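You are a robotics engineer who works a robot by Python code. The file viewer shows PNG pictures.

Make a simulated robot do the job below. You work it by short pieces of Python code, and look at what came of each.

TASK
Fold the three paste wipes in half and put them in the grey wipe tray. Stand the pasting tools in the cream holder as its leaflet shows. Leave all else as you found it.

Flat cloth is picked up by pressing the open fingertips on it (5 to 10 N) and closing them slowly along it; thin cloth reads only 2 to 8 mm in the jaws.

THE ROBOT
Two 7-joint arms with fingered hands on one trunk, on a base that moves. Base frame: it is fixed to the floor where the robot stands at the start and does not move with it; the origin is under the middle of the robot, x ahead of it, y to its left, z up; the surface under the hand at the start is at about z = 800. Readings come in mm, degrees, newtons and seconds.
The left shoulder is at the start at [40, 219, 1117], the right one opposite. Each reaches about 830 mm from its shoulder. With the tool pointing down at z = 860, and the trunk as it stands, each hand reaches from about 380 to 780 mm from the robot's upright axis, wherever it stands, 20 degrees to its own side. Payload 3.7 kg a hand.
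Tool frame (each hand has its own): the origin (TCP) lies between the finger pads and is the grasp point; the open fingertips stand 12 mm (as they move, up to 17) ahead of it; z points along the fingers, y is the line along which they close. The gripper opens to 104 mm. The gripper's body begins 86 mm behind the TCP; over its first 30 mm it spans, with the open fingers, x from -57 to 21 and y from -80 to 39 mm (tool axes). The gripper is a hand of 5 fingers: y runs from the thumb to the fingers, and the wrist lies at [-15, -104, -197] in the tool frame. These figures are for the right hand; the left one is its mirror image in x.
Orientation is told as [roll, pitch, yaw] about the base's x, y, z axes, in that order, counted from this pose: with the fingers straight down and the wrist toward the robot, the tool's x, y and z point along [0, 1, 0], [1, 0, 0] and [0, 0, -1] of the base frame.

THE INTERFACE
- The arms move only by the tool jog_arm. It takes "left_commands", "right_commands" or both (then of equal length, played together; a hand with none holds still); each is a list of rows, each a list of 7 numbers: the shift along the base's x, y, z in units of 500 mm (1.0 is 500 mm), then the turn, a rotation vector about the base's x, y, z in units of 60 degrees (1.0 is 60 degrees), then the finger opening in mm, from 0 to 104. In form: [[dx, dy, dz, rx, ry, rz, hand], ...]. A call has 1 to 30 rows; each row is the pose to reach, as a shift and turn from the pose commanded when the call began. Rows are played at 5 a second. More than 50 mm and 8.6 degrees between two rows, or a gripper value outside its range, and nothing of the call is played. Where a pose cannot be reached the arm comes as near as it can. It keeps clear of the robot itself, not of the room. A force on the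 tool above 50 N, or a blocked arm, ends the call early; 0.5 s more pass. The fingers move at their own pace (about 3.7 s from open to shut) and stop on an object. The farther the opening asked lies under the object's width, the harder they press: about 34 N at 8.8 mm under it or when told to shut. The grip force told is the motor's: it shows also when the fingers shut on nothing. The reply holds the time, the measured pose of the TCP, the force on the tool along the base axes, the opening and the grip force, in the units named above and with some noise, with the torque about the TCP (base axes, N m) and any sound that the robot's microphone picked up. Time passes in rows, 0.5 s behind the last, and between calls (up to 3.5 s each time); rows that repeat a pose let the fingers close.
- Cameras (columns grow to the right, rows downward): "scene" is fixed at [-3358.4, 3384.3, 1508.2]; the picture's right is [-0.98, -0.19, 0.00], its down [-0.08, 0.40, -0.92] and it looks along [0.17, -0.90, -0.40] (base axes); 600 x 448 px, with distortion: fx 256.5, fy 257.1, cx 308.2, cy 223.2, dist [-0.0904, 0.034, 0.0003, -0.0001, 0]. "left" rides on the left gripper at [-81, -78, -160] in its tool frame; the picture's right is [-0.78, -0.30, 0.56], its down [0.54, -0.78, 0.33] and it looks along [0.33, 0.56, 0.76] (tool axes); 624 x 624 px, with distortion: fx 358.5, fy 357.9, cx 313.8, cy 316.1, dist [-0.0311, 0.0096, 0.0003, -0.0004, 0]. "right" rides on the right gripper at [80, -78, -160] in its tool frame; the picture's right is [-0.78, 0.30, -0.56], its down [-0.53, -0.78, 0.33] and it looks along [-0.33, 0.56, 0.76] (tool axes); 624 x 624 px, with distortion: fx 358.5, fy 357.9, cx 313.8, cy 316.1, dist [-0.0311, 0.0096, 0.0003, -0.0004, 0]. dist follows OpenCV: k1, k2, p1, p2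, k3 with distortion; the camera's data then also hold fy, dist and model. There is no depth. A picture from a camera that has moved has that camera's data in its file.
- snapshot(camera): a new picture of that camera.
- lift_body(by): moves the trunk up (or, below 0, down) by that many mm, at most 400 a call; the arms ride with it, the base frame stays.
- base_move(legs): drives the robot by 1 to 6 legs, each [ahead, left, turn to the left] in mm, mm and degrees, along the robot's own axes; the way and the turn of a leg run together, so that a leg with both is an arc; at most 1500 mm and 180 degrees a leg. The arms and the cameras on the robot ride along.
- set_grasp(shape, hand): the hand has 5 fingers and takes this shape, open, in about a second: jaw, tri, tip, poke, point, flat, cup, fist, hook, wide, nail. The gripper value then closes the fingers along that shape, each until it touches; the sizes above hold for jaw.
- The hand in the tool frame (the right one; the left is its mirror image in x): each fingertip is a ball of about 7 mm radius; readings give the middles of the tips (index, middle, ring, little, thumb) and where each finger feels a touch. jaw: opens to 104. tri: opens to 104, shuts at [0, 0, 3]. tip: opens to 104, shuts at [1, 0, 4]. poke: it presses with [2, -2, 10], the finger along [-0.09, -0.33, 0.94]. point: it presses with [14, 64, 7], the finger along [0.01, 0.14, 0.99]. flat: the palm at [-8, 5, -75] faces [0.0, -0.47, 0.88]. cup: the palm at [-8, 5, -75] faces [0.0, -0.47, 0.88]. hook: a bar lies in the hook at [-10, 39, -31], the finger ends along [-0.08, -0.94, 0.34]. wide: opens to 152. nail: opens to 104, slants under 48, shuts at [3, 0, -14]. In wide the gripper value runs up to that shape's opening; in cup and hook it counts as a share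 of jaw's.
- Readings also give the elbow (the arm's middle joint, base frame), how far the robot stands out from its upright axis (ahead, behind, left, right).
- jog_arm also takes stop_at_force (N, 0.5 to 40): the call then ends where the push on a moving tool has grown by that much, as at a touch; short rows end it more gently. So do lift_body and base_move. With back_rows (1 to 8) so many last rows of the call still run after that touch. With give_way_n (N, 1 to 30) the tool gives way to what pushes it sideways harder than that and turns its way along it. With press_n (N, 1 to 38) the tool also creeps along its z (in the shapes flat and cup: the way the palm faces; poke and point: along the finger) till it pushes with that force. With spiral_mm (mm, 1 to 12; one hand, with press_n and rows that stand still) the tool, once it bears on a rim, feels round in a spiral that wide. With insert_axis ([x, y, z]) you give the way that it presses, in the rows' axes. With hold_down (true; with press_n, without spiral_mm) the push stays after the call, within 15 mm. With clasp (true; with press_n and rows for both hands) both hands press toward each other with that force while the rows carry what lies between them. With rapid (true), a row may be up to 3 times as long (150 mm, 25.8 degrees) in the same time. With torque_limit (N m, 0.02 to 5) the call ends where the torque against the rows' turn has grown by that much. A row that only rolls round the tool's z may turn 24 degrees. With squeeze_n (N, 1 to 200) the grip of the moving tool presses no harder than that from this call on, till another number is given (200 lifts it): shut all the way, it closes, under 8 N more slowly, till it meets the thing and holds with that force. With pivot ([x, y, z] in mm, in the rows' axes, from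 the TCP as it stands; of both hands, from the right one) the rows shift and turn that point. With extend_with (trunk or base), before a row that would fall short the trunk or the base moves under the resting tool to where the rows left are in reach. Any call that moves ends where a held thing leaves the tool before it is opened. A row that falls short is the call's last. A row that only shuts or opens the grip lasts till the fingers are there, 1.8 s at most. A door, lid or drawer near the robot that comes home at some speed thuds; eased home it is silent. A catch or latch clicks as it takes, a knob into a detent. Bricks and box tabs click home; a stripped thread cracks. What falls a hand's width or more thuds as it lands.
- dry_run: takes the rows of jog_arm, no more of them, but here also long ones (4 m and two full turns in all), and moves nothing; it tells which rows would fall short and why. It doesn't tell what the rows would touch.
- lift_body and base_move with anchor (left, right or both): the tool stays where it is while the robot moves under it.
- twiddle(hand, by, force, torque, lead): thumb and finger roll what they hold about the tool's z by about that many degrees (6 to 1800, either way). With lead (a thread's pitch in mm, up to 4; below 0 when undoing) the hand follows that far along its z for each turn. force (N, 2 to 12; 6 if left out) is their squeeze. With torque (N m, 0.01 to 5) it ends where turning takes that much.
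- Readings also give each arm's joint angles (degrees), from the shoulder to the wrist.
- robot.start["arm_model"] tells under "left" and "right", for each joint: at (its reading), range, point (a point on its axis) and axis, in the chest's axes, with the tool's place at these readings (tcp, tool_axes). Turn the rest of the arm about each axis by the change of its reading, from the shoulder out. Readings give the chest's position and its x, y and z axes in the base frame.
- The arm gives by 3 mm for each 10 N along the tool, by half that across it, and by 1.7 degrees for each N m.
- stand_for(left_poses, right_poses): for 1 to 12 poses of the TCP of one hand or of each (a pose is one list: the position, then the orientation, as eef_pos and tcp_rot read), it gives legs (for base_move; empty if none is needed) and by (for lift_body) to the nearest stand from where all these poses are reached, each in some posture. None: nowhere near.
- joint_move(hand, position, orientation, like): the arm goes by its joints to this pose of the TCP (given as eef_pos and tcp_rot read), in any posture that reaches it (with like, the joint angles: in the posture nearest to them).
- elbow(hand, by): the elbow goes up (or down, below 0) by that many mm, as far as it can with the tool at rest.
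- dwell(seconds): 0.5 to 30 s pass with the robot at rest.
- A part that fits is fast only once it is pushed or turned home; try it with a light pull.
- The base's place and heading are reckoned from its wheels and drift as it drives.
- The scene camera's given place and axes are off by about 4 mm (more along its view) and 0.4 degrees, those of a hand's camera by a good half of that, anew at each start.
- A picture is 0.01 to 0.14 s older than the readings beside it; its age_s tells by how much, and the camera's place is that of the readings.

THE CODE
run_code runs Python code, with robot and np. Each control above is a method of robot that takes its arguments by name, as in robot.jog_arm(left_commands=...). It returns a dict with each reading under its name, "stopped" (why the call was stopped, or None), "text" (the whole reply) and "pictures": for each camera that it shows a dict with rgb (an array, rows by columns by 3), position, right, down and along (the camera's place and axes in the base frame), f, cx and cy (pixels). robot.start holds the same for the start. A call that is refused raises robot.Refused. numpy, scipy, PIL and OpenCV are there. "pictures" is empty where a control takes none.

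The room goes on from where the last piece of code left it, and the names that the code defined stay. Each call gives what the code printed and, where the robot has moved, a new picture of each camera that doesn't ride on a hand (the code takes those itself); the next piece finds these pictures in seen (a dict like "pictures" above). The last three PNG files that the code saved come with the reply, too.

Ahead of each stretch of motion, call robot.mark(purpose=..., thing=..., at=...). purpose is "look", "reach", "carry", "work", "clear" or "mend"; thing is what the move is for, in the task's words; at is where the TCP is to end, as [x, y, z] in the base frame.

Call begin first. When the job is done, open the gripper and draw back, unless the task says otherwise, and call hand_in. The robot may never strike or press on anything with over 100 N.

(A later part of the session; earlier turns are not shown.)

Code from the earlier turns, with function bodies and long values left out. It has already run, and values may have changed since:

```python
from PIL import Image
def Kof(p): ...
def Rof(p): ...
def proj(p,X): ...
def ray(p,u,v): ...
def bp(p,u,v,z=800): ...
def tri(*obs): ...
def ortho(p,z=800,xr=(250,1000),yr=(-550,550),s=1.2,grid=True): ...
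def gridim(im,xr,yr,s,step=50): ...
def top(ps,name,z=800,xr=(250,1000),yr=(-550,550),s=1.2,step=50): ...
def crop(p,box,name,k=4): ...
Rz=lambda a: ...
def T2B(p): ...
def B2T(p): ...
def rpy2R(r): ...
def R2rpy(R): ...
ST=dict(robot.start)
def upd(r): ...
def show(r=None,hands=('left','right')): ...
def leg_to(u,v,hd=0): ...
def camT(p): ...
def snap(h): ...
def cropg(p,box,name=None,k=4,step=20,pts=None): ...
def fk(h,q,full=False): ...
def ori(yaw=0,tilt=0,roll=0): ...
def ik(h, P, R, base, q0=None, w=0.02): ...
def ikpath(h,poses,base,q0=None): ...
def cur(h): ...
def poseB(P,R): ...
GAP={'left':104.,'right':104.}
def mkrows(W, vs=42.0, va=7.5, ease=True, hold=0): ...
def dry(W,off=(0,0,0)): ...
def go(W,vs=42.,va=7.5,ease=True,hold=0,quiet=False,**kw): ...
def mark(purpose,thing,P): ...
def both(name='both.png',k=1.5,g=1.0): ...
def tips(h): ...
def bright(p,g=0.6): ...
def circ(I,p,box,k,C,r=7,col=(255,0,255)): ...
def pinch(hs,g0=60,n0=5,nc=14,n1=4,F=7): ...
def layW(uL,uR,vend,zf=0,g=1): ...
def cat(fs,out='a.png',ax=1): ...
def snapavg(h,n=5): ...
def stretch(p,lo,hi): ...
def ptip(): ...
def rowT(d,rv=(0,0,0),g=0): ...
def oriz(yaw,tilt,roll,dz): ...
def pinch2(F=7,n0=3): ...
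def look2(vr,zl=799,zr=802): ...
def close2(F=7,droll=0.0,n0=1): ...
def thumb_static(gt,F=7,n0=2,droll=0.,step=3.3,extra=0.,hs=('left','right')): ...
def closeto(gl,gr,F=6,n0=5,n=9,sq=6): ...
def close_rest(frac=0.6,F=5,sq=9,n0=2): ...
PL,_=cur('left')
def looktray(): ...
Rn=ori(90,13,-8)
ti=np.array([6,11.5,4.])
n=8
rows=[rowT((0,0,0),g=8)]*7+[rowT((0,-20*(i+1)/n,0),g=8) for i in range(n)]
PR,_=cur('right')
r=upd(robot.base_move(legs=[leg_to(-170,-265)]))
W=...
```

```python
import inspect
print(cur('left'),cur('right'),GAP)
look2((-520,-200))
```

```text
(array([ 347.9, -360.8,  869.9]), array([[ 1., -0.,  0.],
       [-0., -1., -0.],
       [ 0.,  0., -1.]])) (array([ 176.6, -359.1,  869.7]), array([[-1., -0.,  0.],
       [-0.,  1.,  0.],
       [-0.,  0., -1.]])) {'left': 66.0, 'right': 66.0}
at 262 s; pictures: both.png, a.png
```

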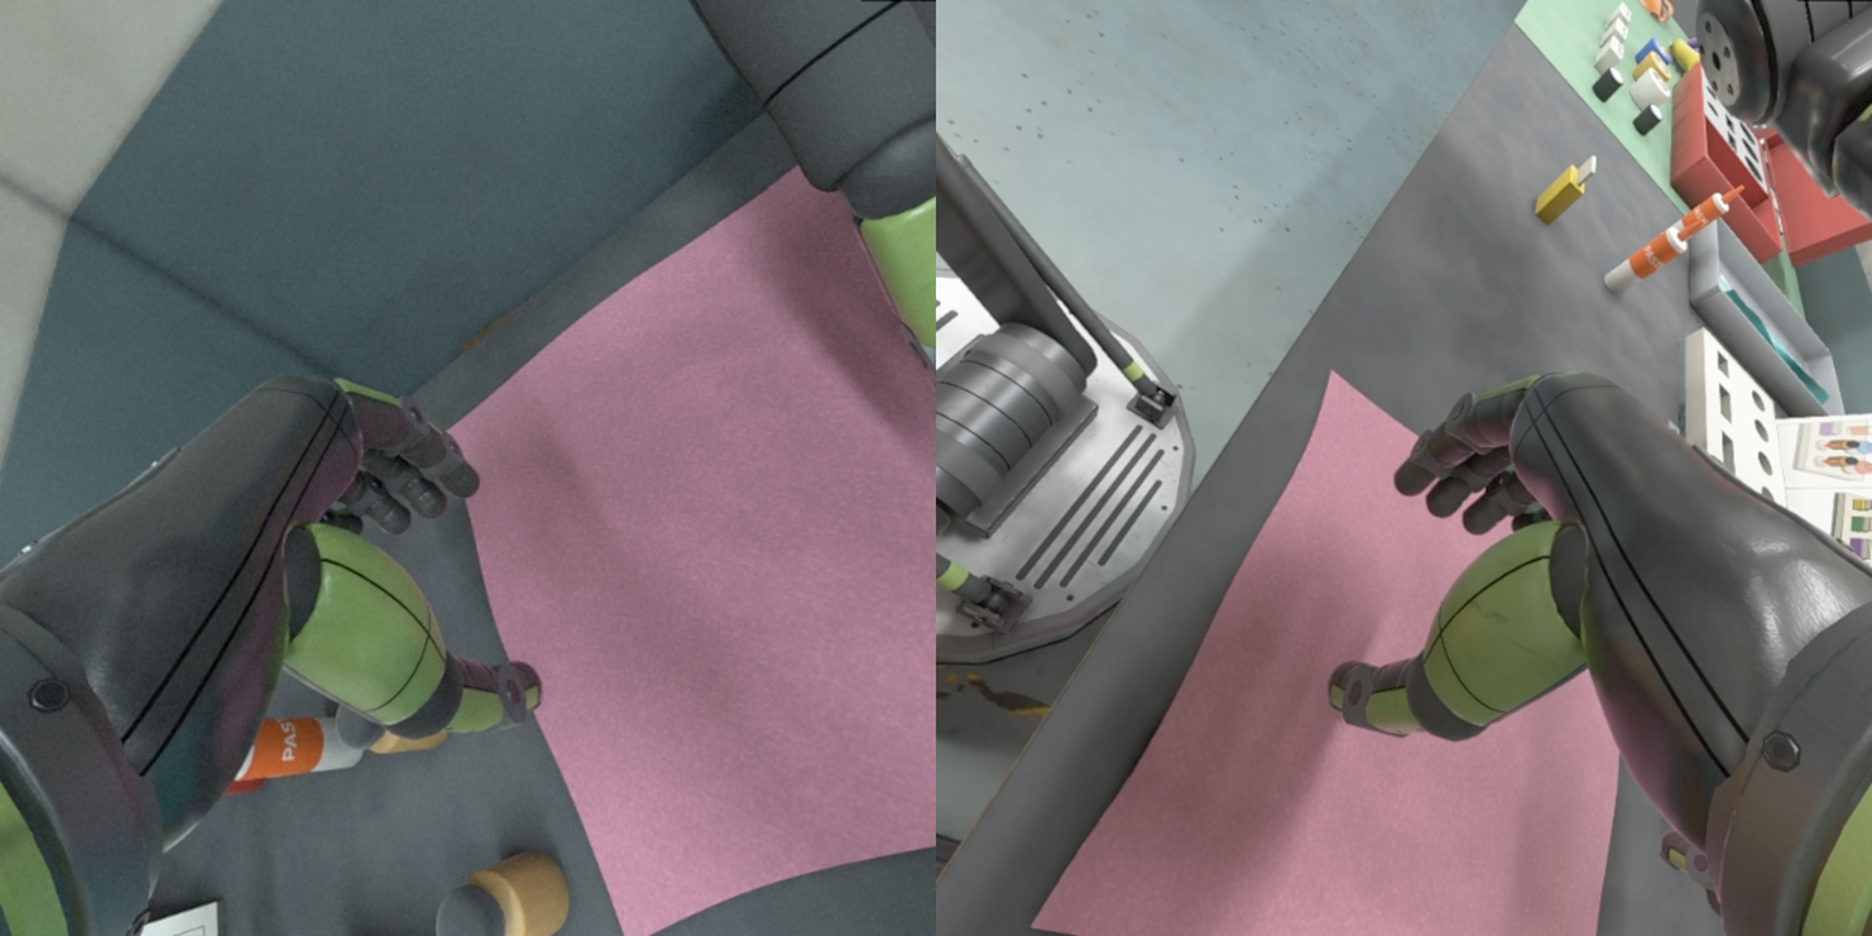

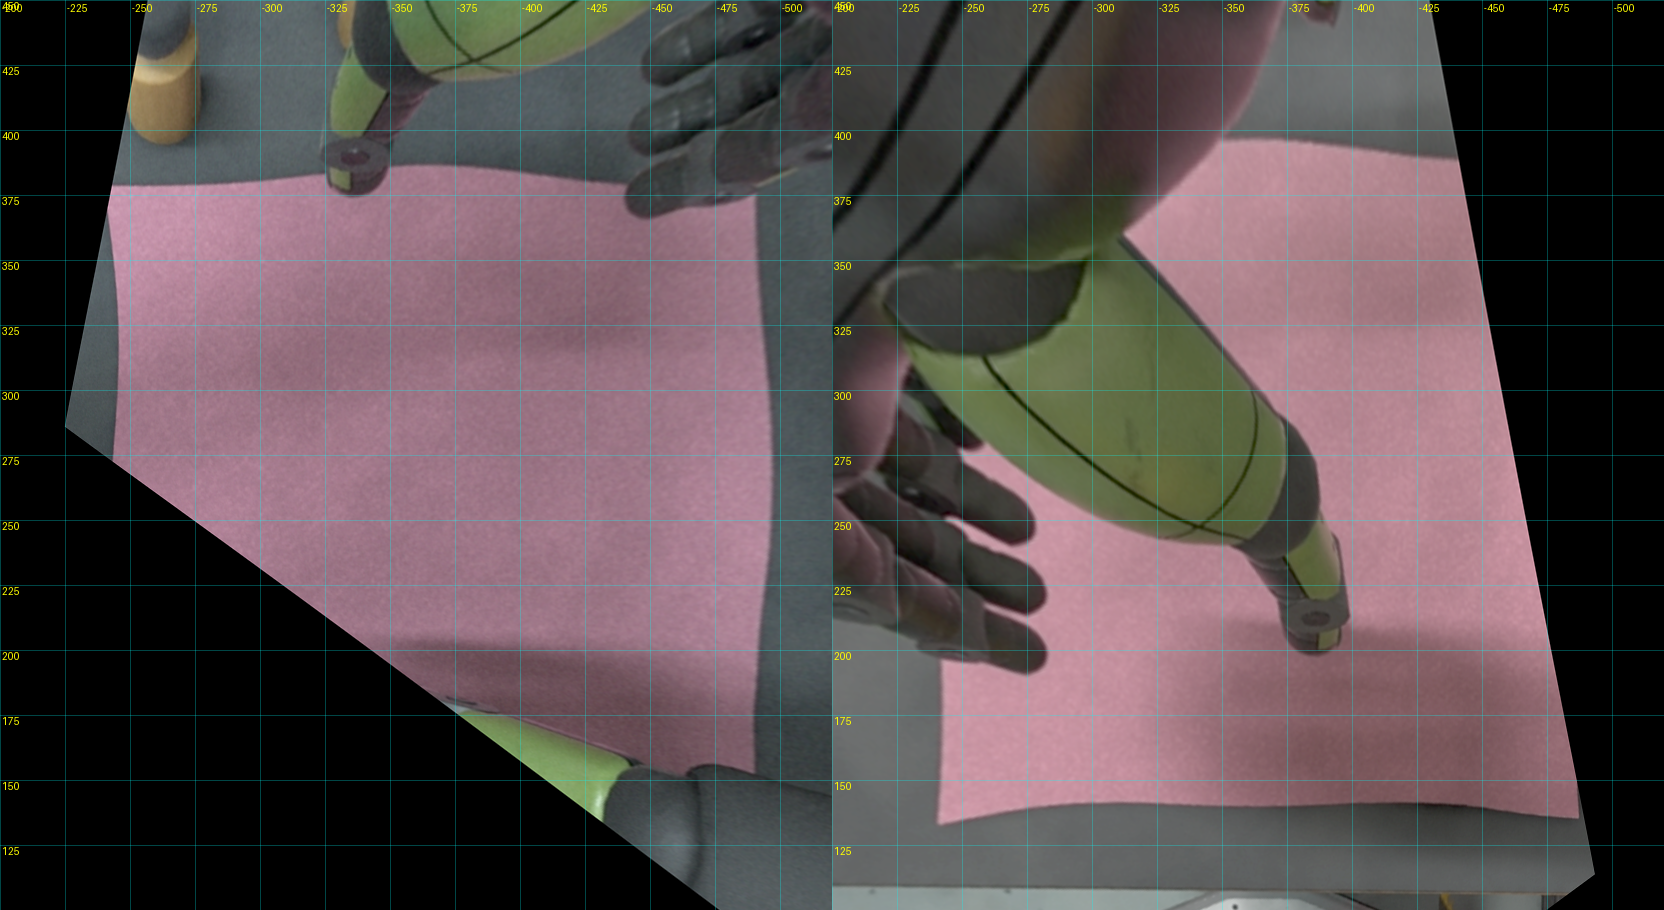

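```python
mark('reach','pink paste wipe',(347,-358,812))
go({'left':[((347,-358,815),ori(-90,1,-0.3),66)],'right':[((176,-363,817),ori(90,1,0.6),66)]},vs=22)
print(np.round(tips('left')[[0,1,4]],1),np.round(tips('right')[[0,1,4]],1))
close_rest(frac=0.6,F=5.5,sq=9,n0=5)
look2((-520,-200))
```

```text
t 263.6 stopped None
left T [ 346.9 -358.2  814.9] rpyT [  1.   -0.2 -90.1] F [ 0.7 -0.6  0.5] gap 65.1 grip 0.1 q [67.8, -1.4, -74.8, 65.8, 80.5, -60.8, -30.9]
right T [ 176.5 -363.2  817.1] rpyT [-1.2 -0.9 89.7] F [ 0.3 -0.2 -0.1] gap 64.4 grip 0.0 q [59.0, 72.0, -77.9, 129.7, 95.1, -51.2, -42.3]
base T [-127.7 -187.8] -0.2 chest z 1114.3
  > left joints allow a turn about the tool's z of: [40.0, -110.0]
  > right joints allow a turn about the tool's z of: [40.0, -190.0]
  > stops so far: 1
[[ 340.4 -398.2  810.9]
 [ 358.5 -398.   810.7]
 [ 347.3 -317.4  811.4]] [[ 170.6 -323.2  813. ]
 [ 187.5 -323.3  813.7]
 [ 175.8 -403.9  813.3]]
t 270.0 stopped stopped in row 28 (right hand): the held thing left the tool; the commanded pose is now the measured one
left T [ 346.7 -339.9  809.1] rpyT [  0.9  -0.8 -90.1] F [ 0.5 -0.4  0.8] gap 15.6 grip 9.2 q [66.4, 1.9, -74.1, 69.0, 80.4, -60.7, -31.4]
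right T [ 176.1 -378.8  810.9] rpyT [-1.2 -1.1 89.8] F [-0.3  1.8  2.5] gap 0.0 grip 0.0 q [57.4, 74.5, -77.5, 128.2, 98.0, -50.7, -47.7]
base T [-127.6 -187.7] -0.2 chest z 1114.4
  > left joints allow a turn about the tool's z of: [40.0, -120.0]
  > right joints allow a turn about the tool's z of: [40.0, -210.0]
  > stops so far: 1
  > stopped in row 28 (right hand): the held thing left the tool; the commanded pose is now the measured one
left torque [ 67.  89. -60.] [[340.3, -354.6, 806.0], [357.3, -354.5, 806.1], [345.7, -337.3, 809.9]]
right torque [ 92.   3. -20.] [[170.8, -366.8, 806.0], [187.2, -370.2, 807.5], [175.9, -379.0, 807.8]]
at 270 s; pictures: scene, both.png, a.png
```

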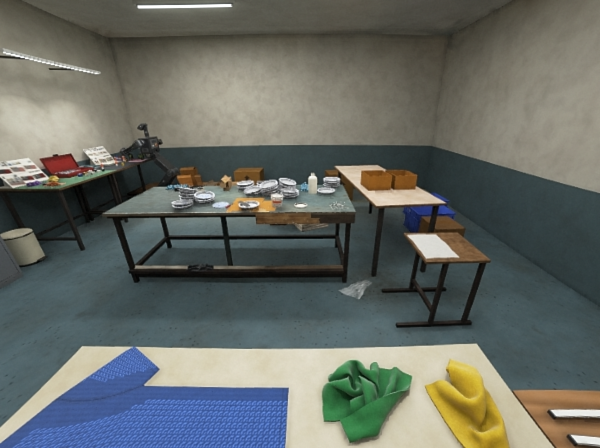

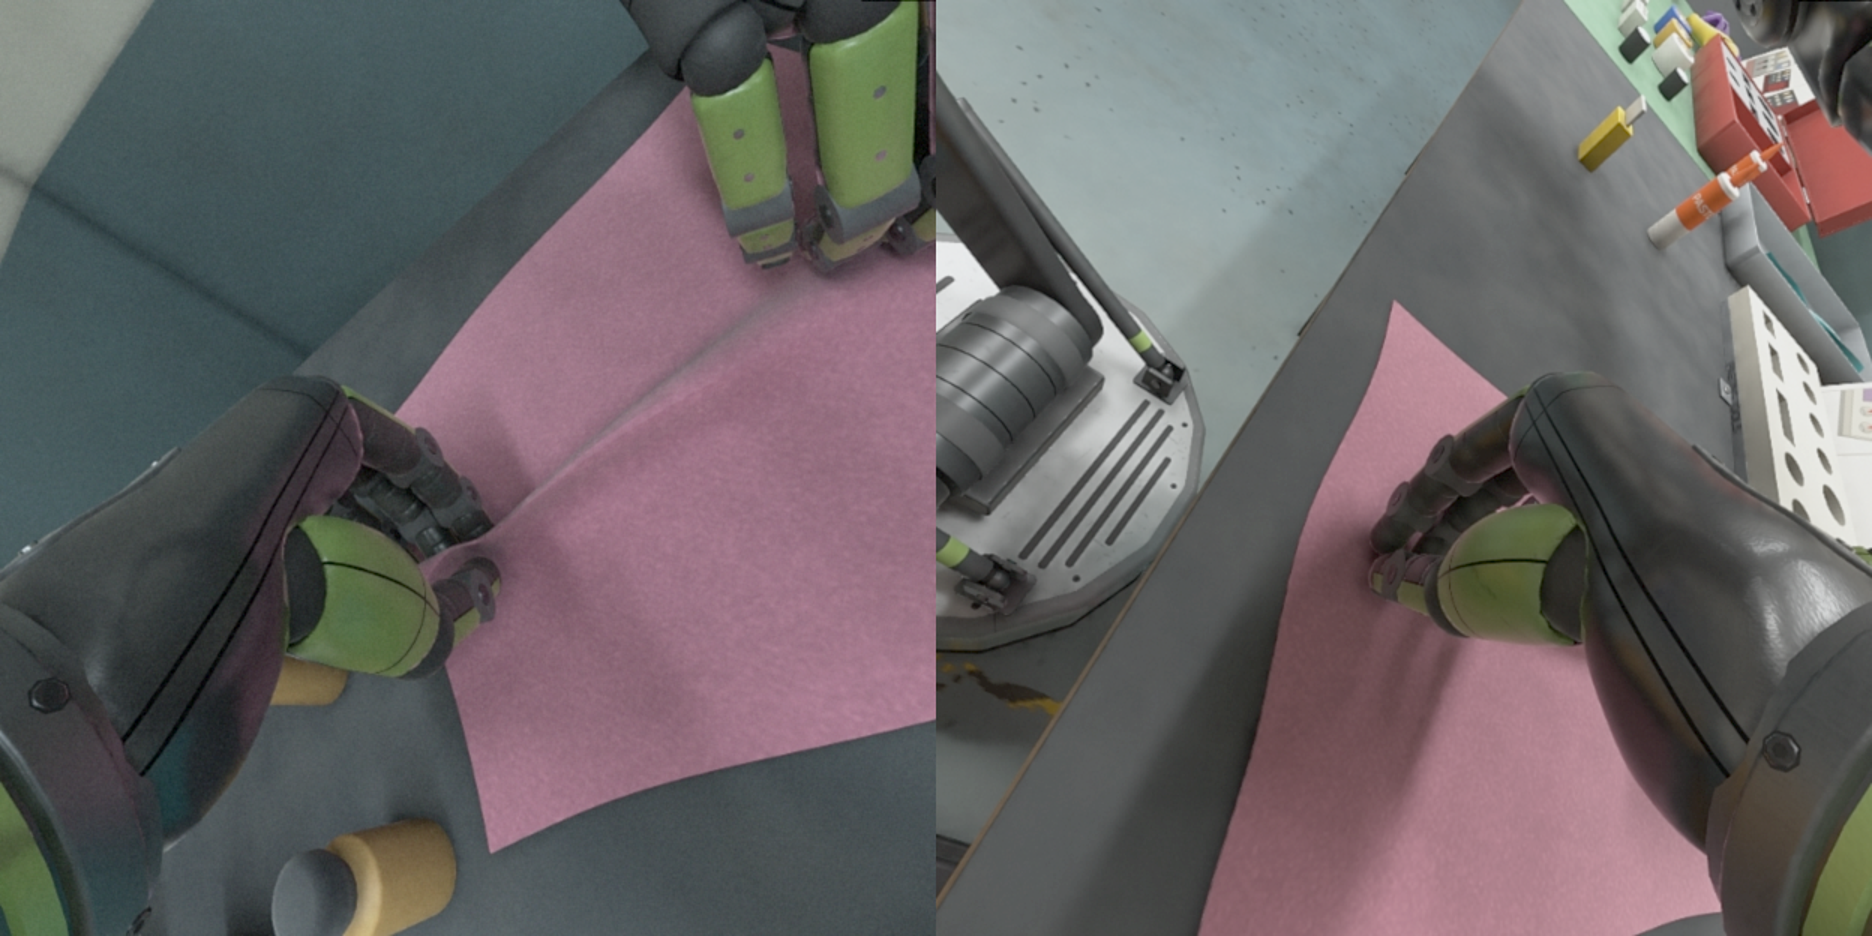

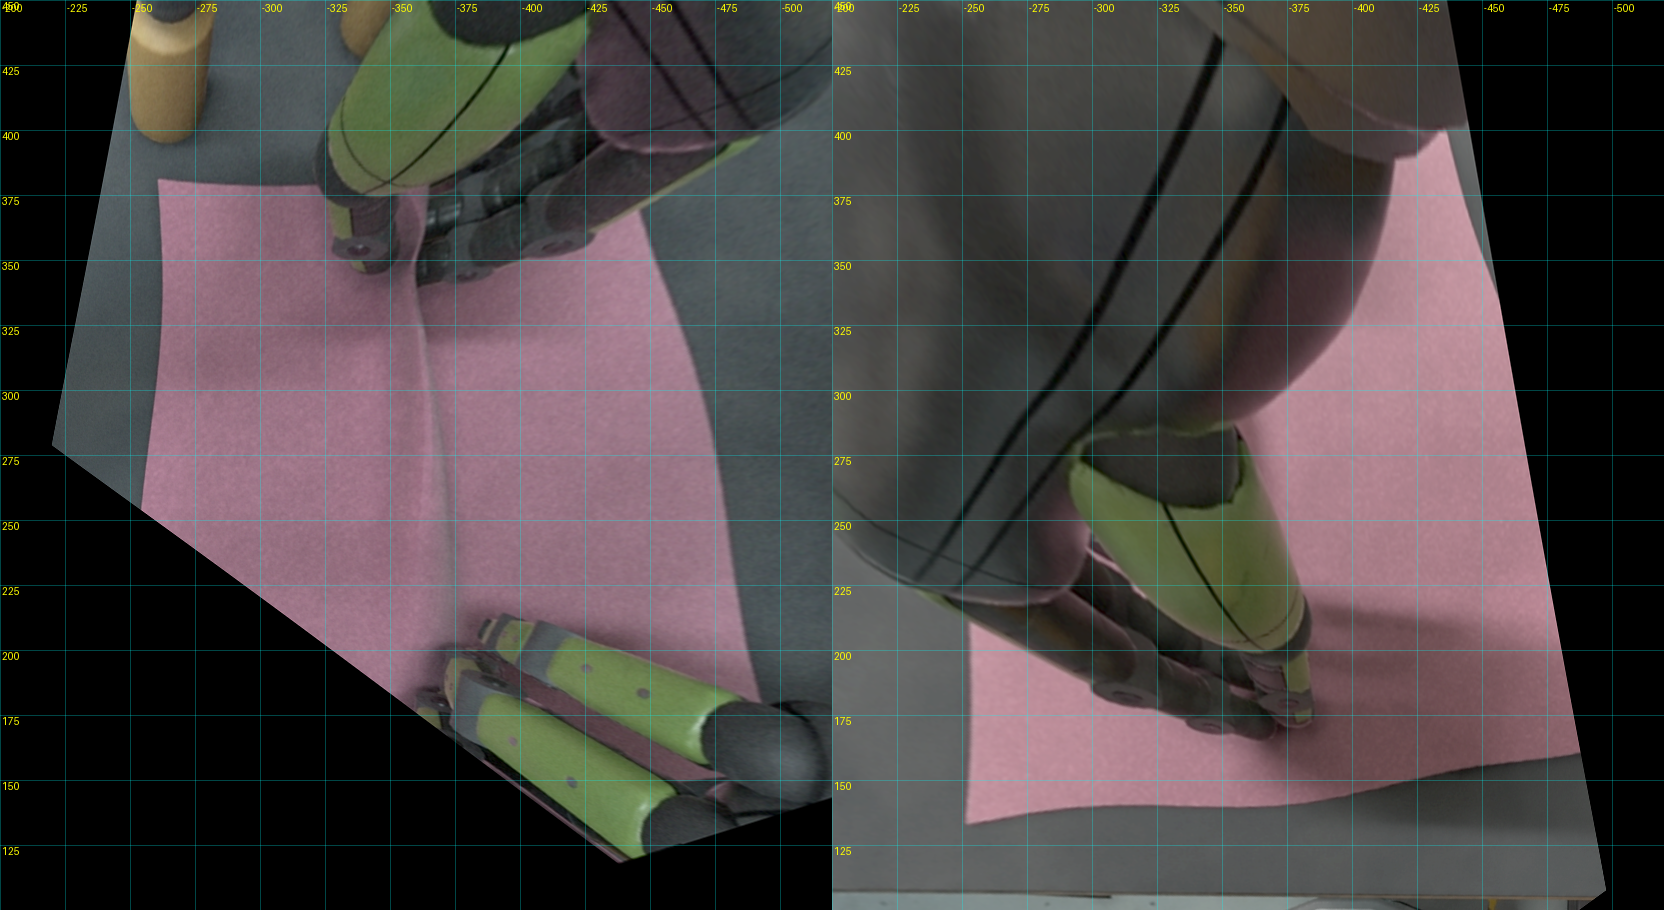

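```python
mark('mend','pink paste wipe',(178,-367,811))
R=ori(90,1,0.6)
go({'right':[((176,-378,822),R,1),((177,-374,824),R,25),((178,-369,822),R,50),((178,-367,818),R,66)]},vs=3.5,hold=4)
r=upd(robot.jog_arm(right_commands=[rowT((0,0,0),g=66.)]*7,press_n=7.5,squeeze_n=9)); show(r)
print(np.round(tips('right')[[0,1,2,4]],1), np.round(B2T(ST['right_torque'])*1000))
print(r['text'][-1500:])
```

```text
t 272.6 stopped None
right T [ 177.3 -369.8  817. ] rpyT [-1.2 -0.9 89.7] F [ 0.3  0.3 -0.6] gap 66.3 grip 0.1 q [58.1, 73.0, -76.9, 129.1, 96.4, -51.6, -44.2]
base T [-127.7 -187.8] -0.2 chest z 1114.5
  > right joints allow a turn about the tool's z of: [40.0, -190.0]
  > stops so far: 1
t 274.2 stopped None
left T [ 346.4 -340.6  809.6] rpyT [  1.   -0.7 -90.1] F [ 0.6 -0.1  1.3] gap 12.1 grip 9.0 q [66.5, 1.7, -74.2, 68.8, 80.4, -60.7, -31.4]
right T [ 177.8 -369.1  810.5] rpyT [-1.3 -0.5 89.7] F [-0.1  1.5  7. ] gap 65.9 grip 0.1 q [57.4, 72.4, -77.3, 128.6, 95.2, -51.2, -44.2]
base T [-127.7 -187.8] -0.2 chest z 1114.5
  > right joints allow a turn about the tool's z of: [40.0, -210.0]
  > stops so far: 1
[[ 171.2 -329.2  806.1]
 [ 189.9 -328.9  806.7]
 [ 206.  -328.3  810.5]
 [ 177.9 -409.5  807.8]] [-377.   50.   20.]
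t: 274.2
left_eef_pos: [402.7, -271.8, 809.6]
left_tcp_rot: [1.0, -0.7, -79.6]
left_ft_force: [0.6, 0.0, 1.3]
left_mean force: [0.65, -0.21, 1.32]
left_torque: [0.09, 0.12, -0.06]
left_finger_gap: 12.1
left_grip_force: 9.0
left_shape: jaw
left_fingertips: [[-6.6, 13.2, 3.8], [11.2, 11.7, 2.9], [26.9, 9.7, 0.1], [43.1, 11.4, -11.9], [-1.7, -2.8, 0.0]]
left_joint angles: [66.5, 1.7, -74.2, 68.8, 80.4, -60.7, -31.4]
left_elbow: [202.0, 58.0, 993.1]
right_eef_pos: [242.1, -330.5, 810.5]
right_tcp_rot: [-1.3, -0.5, 100.2]
right_ft_force: [-0.4, 1.5, 7.0]
right_mean force: [-0.07, 0.65, 4.68]
right_torque: [-0.38, -0.02, 0.02]
right_finger_gap: 65.9
right_grip_force: 0.1
right_shape: jaw
right_fingertips: [[6.9, 39.8, 4.6], [-11.8, 40.2, 4.4], [-28.0, 40.9, 1.0], [-42.5, 40.8, -12.0], [-0.2, -40.4, 2.4]]
right_joint angles: [57.4, 72.4, -77.3, 128.6, 95.2, -51.2, -44.2]
right_elbow: [138.2, -690.1, 1057.0]
right joints allow a turn about the tool's z of: [40.0, -210.0]
trunk travel left (down, up): [-352.0, 119.0]
robot x, y, heading: [-91.3, -207.9, 10.3]
stands out: [540.0, 370.0, 280.0, 590.0]
chest position: [-88.1, -208.1, 1114.5]
chest axes: [[0.9843, 0.1767, -0.001], [-0.1767, 0.9843, 0.0013], [0.0012, -0.0011, 1.0]]
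stops so far: 1
at 274 s; pictures: scene
```

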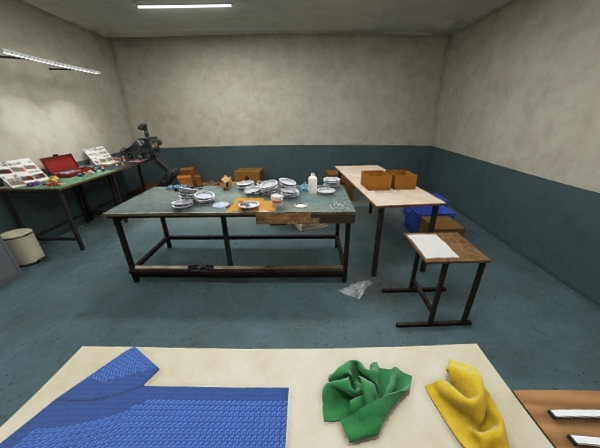

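```python
rows=[rowT((0,0,-0.5),(-0.8,0,0),g=66.)]+[rowT((0,0,-1),(-1.5,0,0),g=66.)]*4
r=upd(robot.jog_arm(right_commands=rows,press_n=8,squeeze_n=9)); show(r,['right'])
print(np.round(tips('right')[[0,1,2,4]],1), np.round(B2T(ST['right_torque'])*1000),ST['right_fingertips'])
a,b=look2((-520,-200))
```

```text
t 275.5 stopped None
right T [ 177.6 -368.5  810.2] rpyT [-1.5 -0.  89.7] F [-1.2 -0.3  9. ] gap 66.3 grip 0.1 q [57.6, 72.0, -77.3, 128.9, 94.0, -51.6, -43.0]
base T [-127.7 -187.8] -0.2 chest z 1114.5
  > right joints allow a turn about the tool's z of: [40.0, -210.0]
  > stops so far: 1
[[ 171.  -328.7  805.4]
 [ 189.7 -328.4  806.1]
 [ 205.8 -327.8  809.9]
 [ 177.4 -410.8  807.3]] [98. 33. 40.] [[6.9, 39.8, 4.6], [-11.8, 40.2, 4.4], [-28.0, 40.9, 1.0], [-42.5, 40.8, -12.0], [0.1, -42.3, 2.9]]
at 276 s; pictures: scene, both.png, a.png
```

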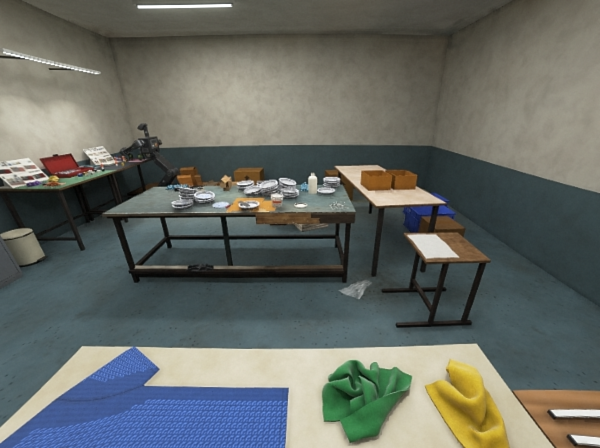

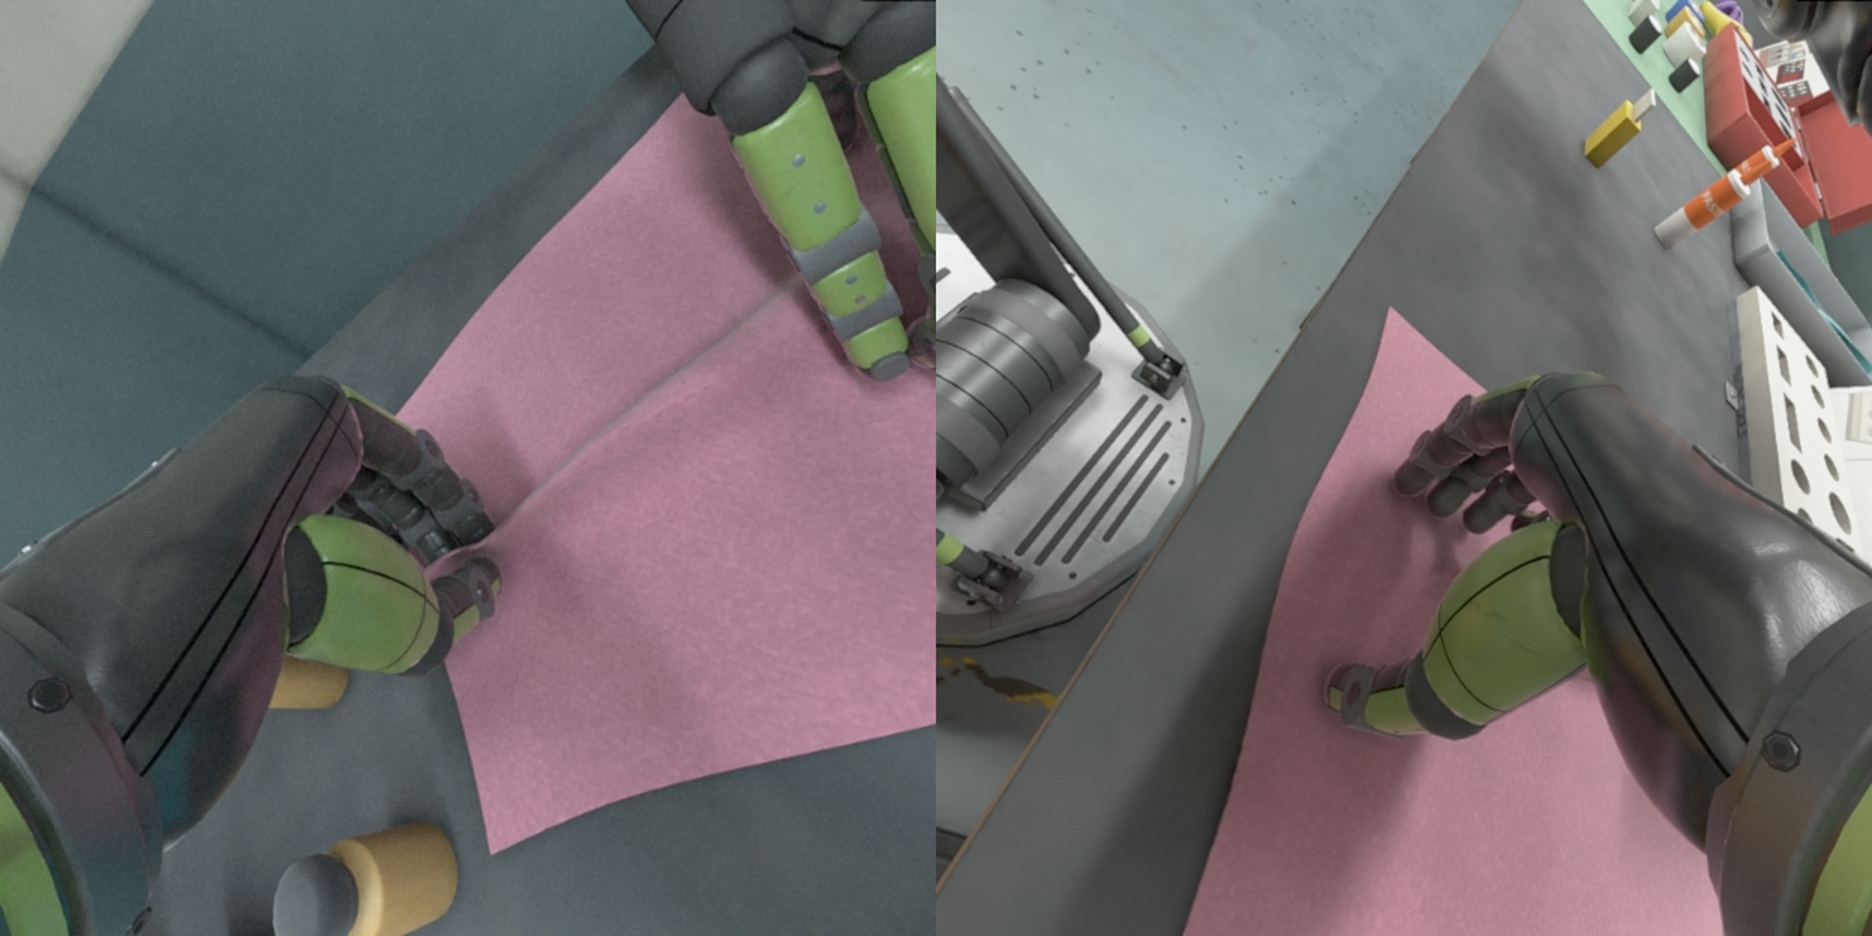

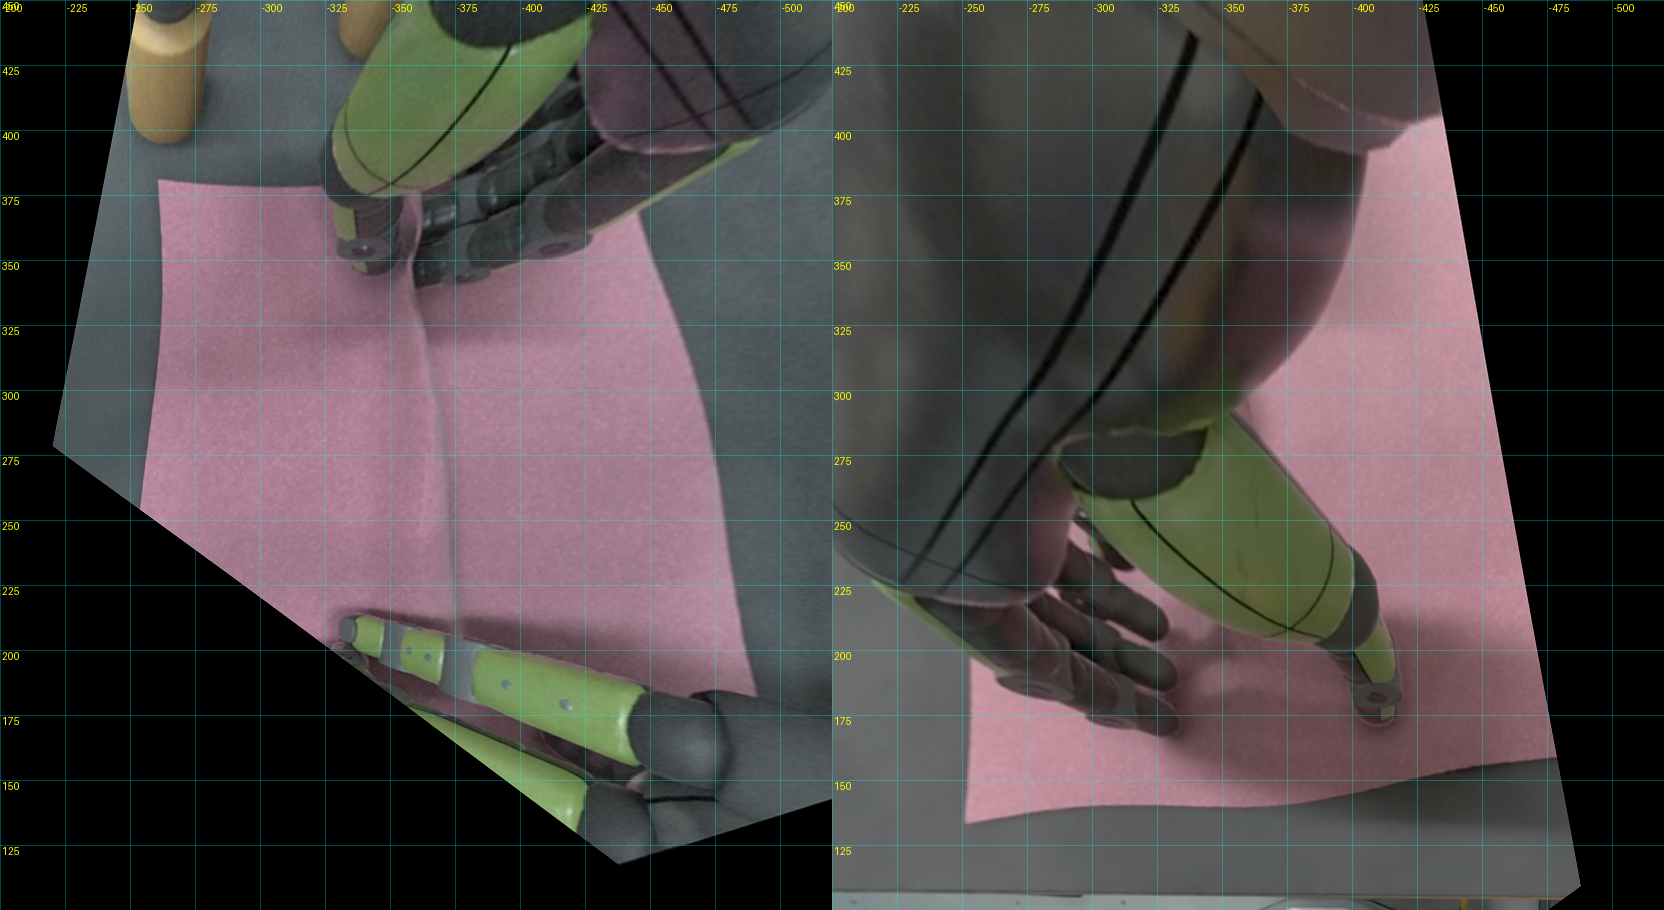

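```python
def close1(h,g0,g1,frac=0.6,F=8,sq=9,n0=1,step=3.6,hold=1):
    n=max(2,int(abs(g0-g1)/step)); P,R=cur(h); y=R[:,1].copy(); y[2]=0; y/=np.linalg.norm(y)
    gs=np.linspace(g0,g1,n+1)[1:]
    rows=[rowT((0,0,0),g=float(g0))]*n0+[rowT(y*frac*(x-g0)/2,g=float(x)) for x in gs]
    rows+=[rows[-1]]*hold
    r=upd(robot.jog_arm(**{h+'_commands':rows},press_n=F,squeeze_n=sq)); show(r,[h]); GAP[h]=g1
    print(h,'torque',np.round(B2T(ST[h+'_torque'])*1000),np.round(tips(h)[[0,1,4]],1).tolist()); return r
mark('work','pink paste wipe',(178,-380,810))
close1('right',66,33,frac=0.5,F=8)
a,b=look2((-520,-200))
```

```text
t 278.4 stopped None
right T [ 177.4 -374.3  810.7] rpyT [-1.4 -0.4 89.7] F [0.4 4.7 9. ] gap 30.4 grip 0.1 q [57.1, 73.4, -77.0, 128.4, 96.1, -51.2, -45.6]
base T [-127.7 -187.8] -0.2 chest z 1114.6
  > right joints allow a turn about the tool's z of: [40.0, -210.0]
  > stops so far: 1
right torque [299.  77. -30.] [[171.7, -346.8, 805.5], [188.6, -353.4, 807.8], [177.5, -391.0, 808.6]]
at 278 s; pictures: scene, both.png, a.png
```

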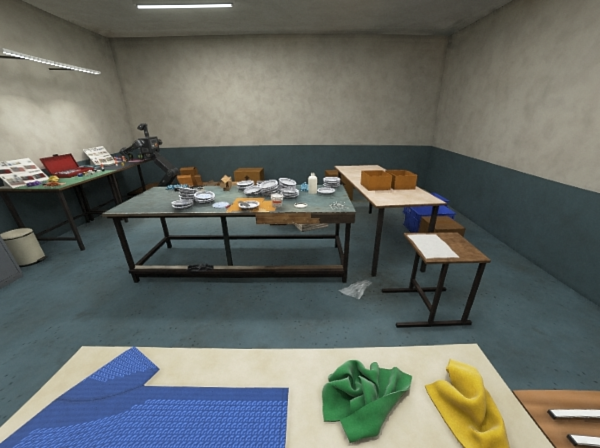

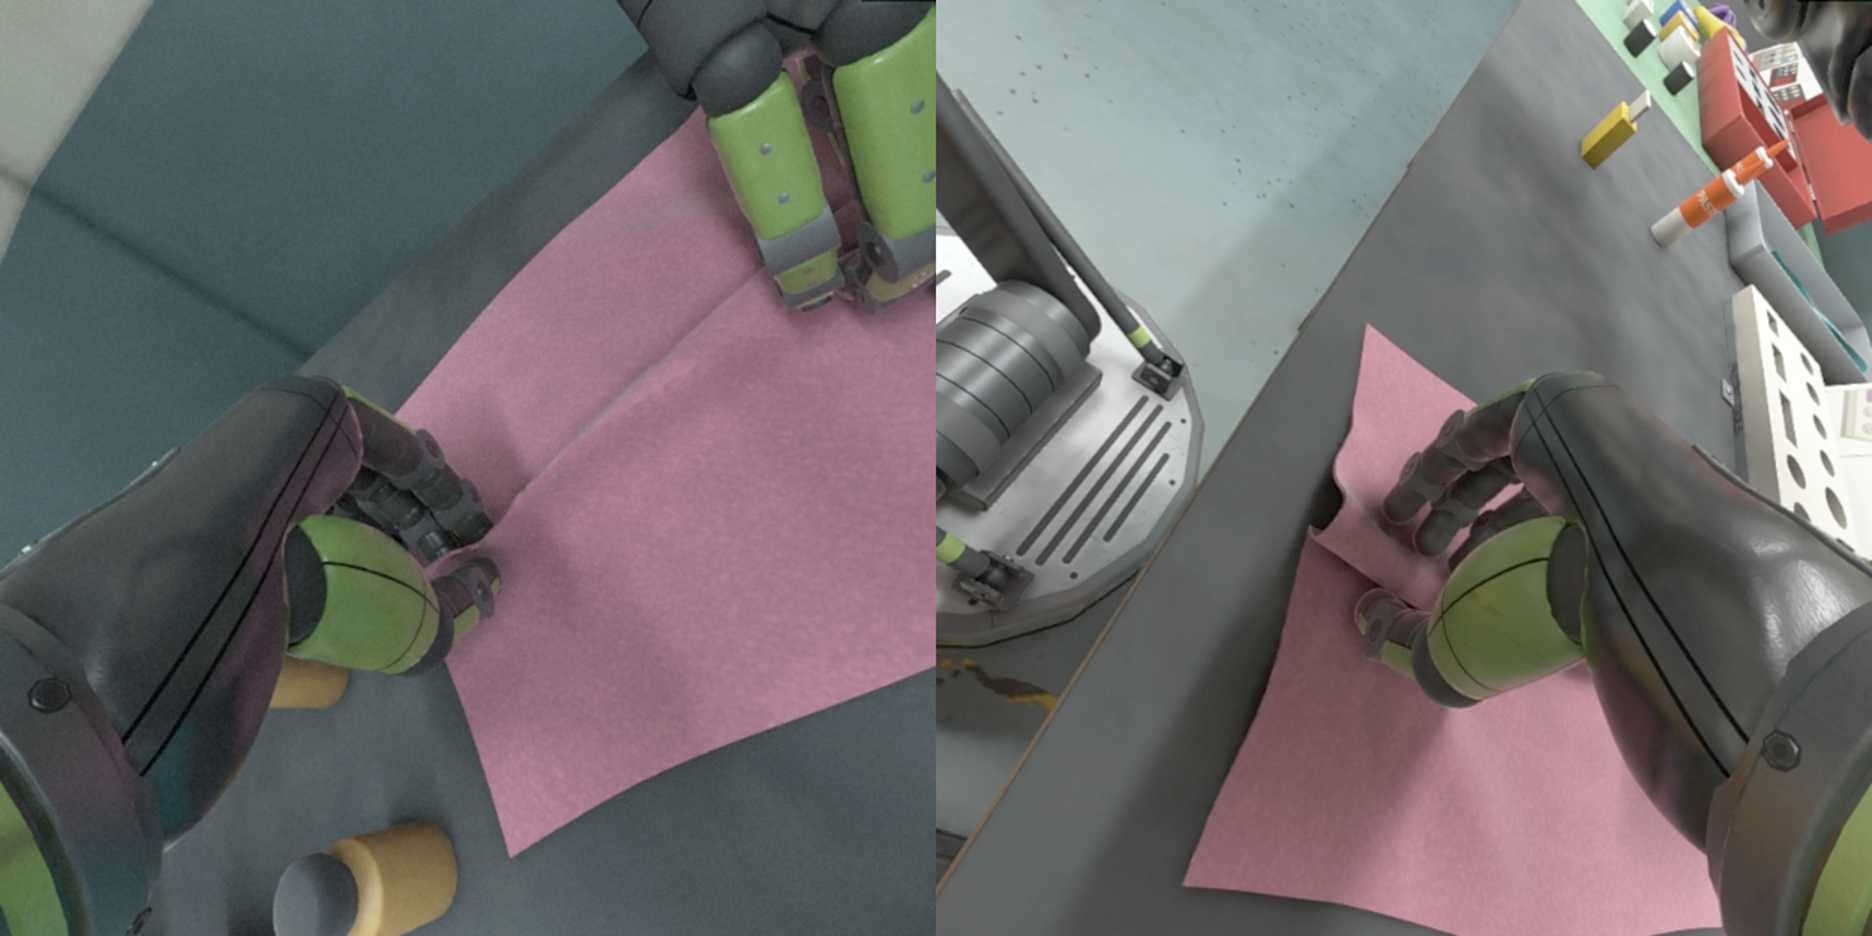

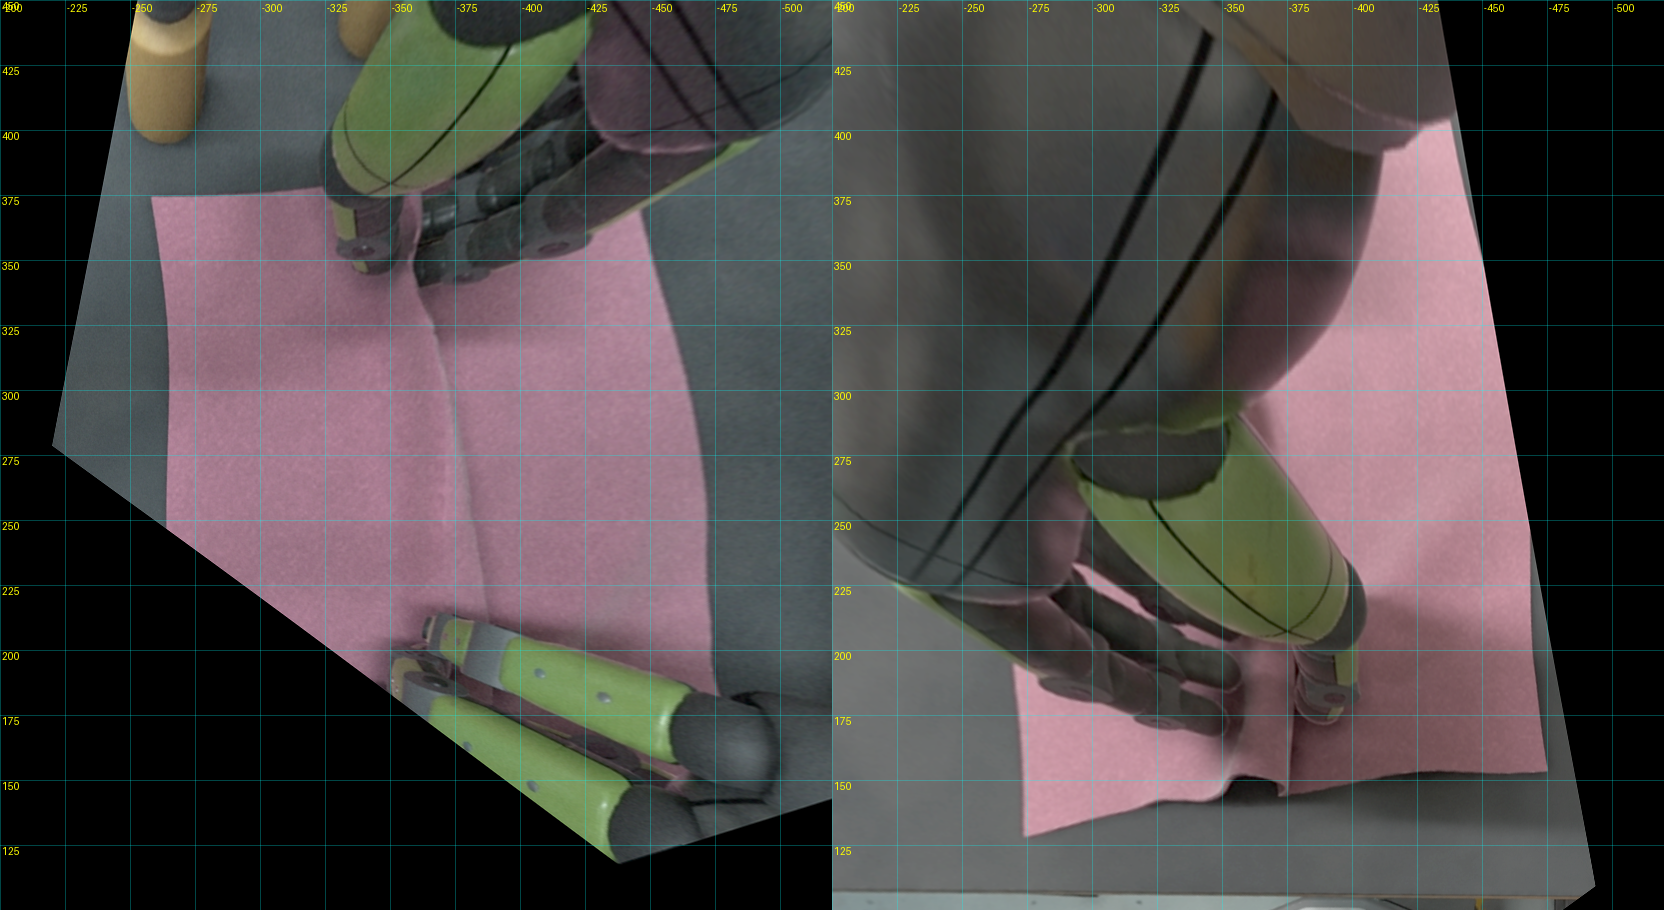

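```python
r=close1('right',29,1,frac=0.7,F=6,hold=4)
a,b=look2((-520,-200))
```

```text
t 281.3 stopped None
right T [ 177.6 -385.4  809.9] rpyT [-1.5 -0.  89.7] F [1.  4.2 6. ] gap 15.6 grip 8.4 q [56.9, 74.9, -76.7, 128.0, 97.2, -51.5, -47.8]
base T [-127.7 -187.8] -0.2 chest z 1114.6
  > right joints allow a turn about the tool's z of: [40.0, -210.0]
  > stops so far: 1
right torque [33. 14.  0.] [[172.0, -370.4, 806.4], [189.1, -372.6, 807.4], [177.9, -390.2, 810.7]]
at 281 s; pictures: scene, both.png, a.png
```

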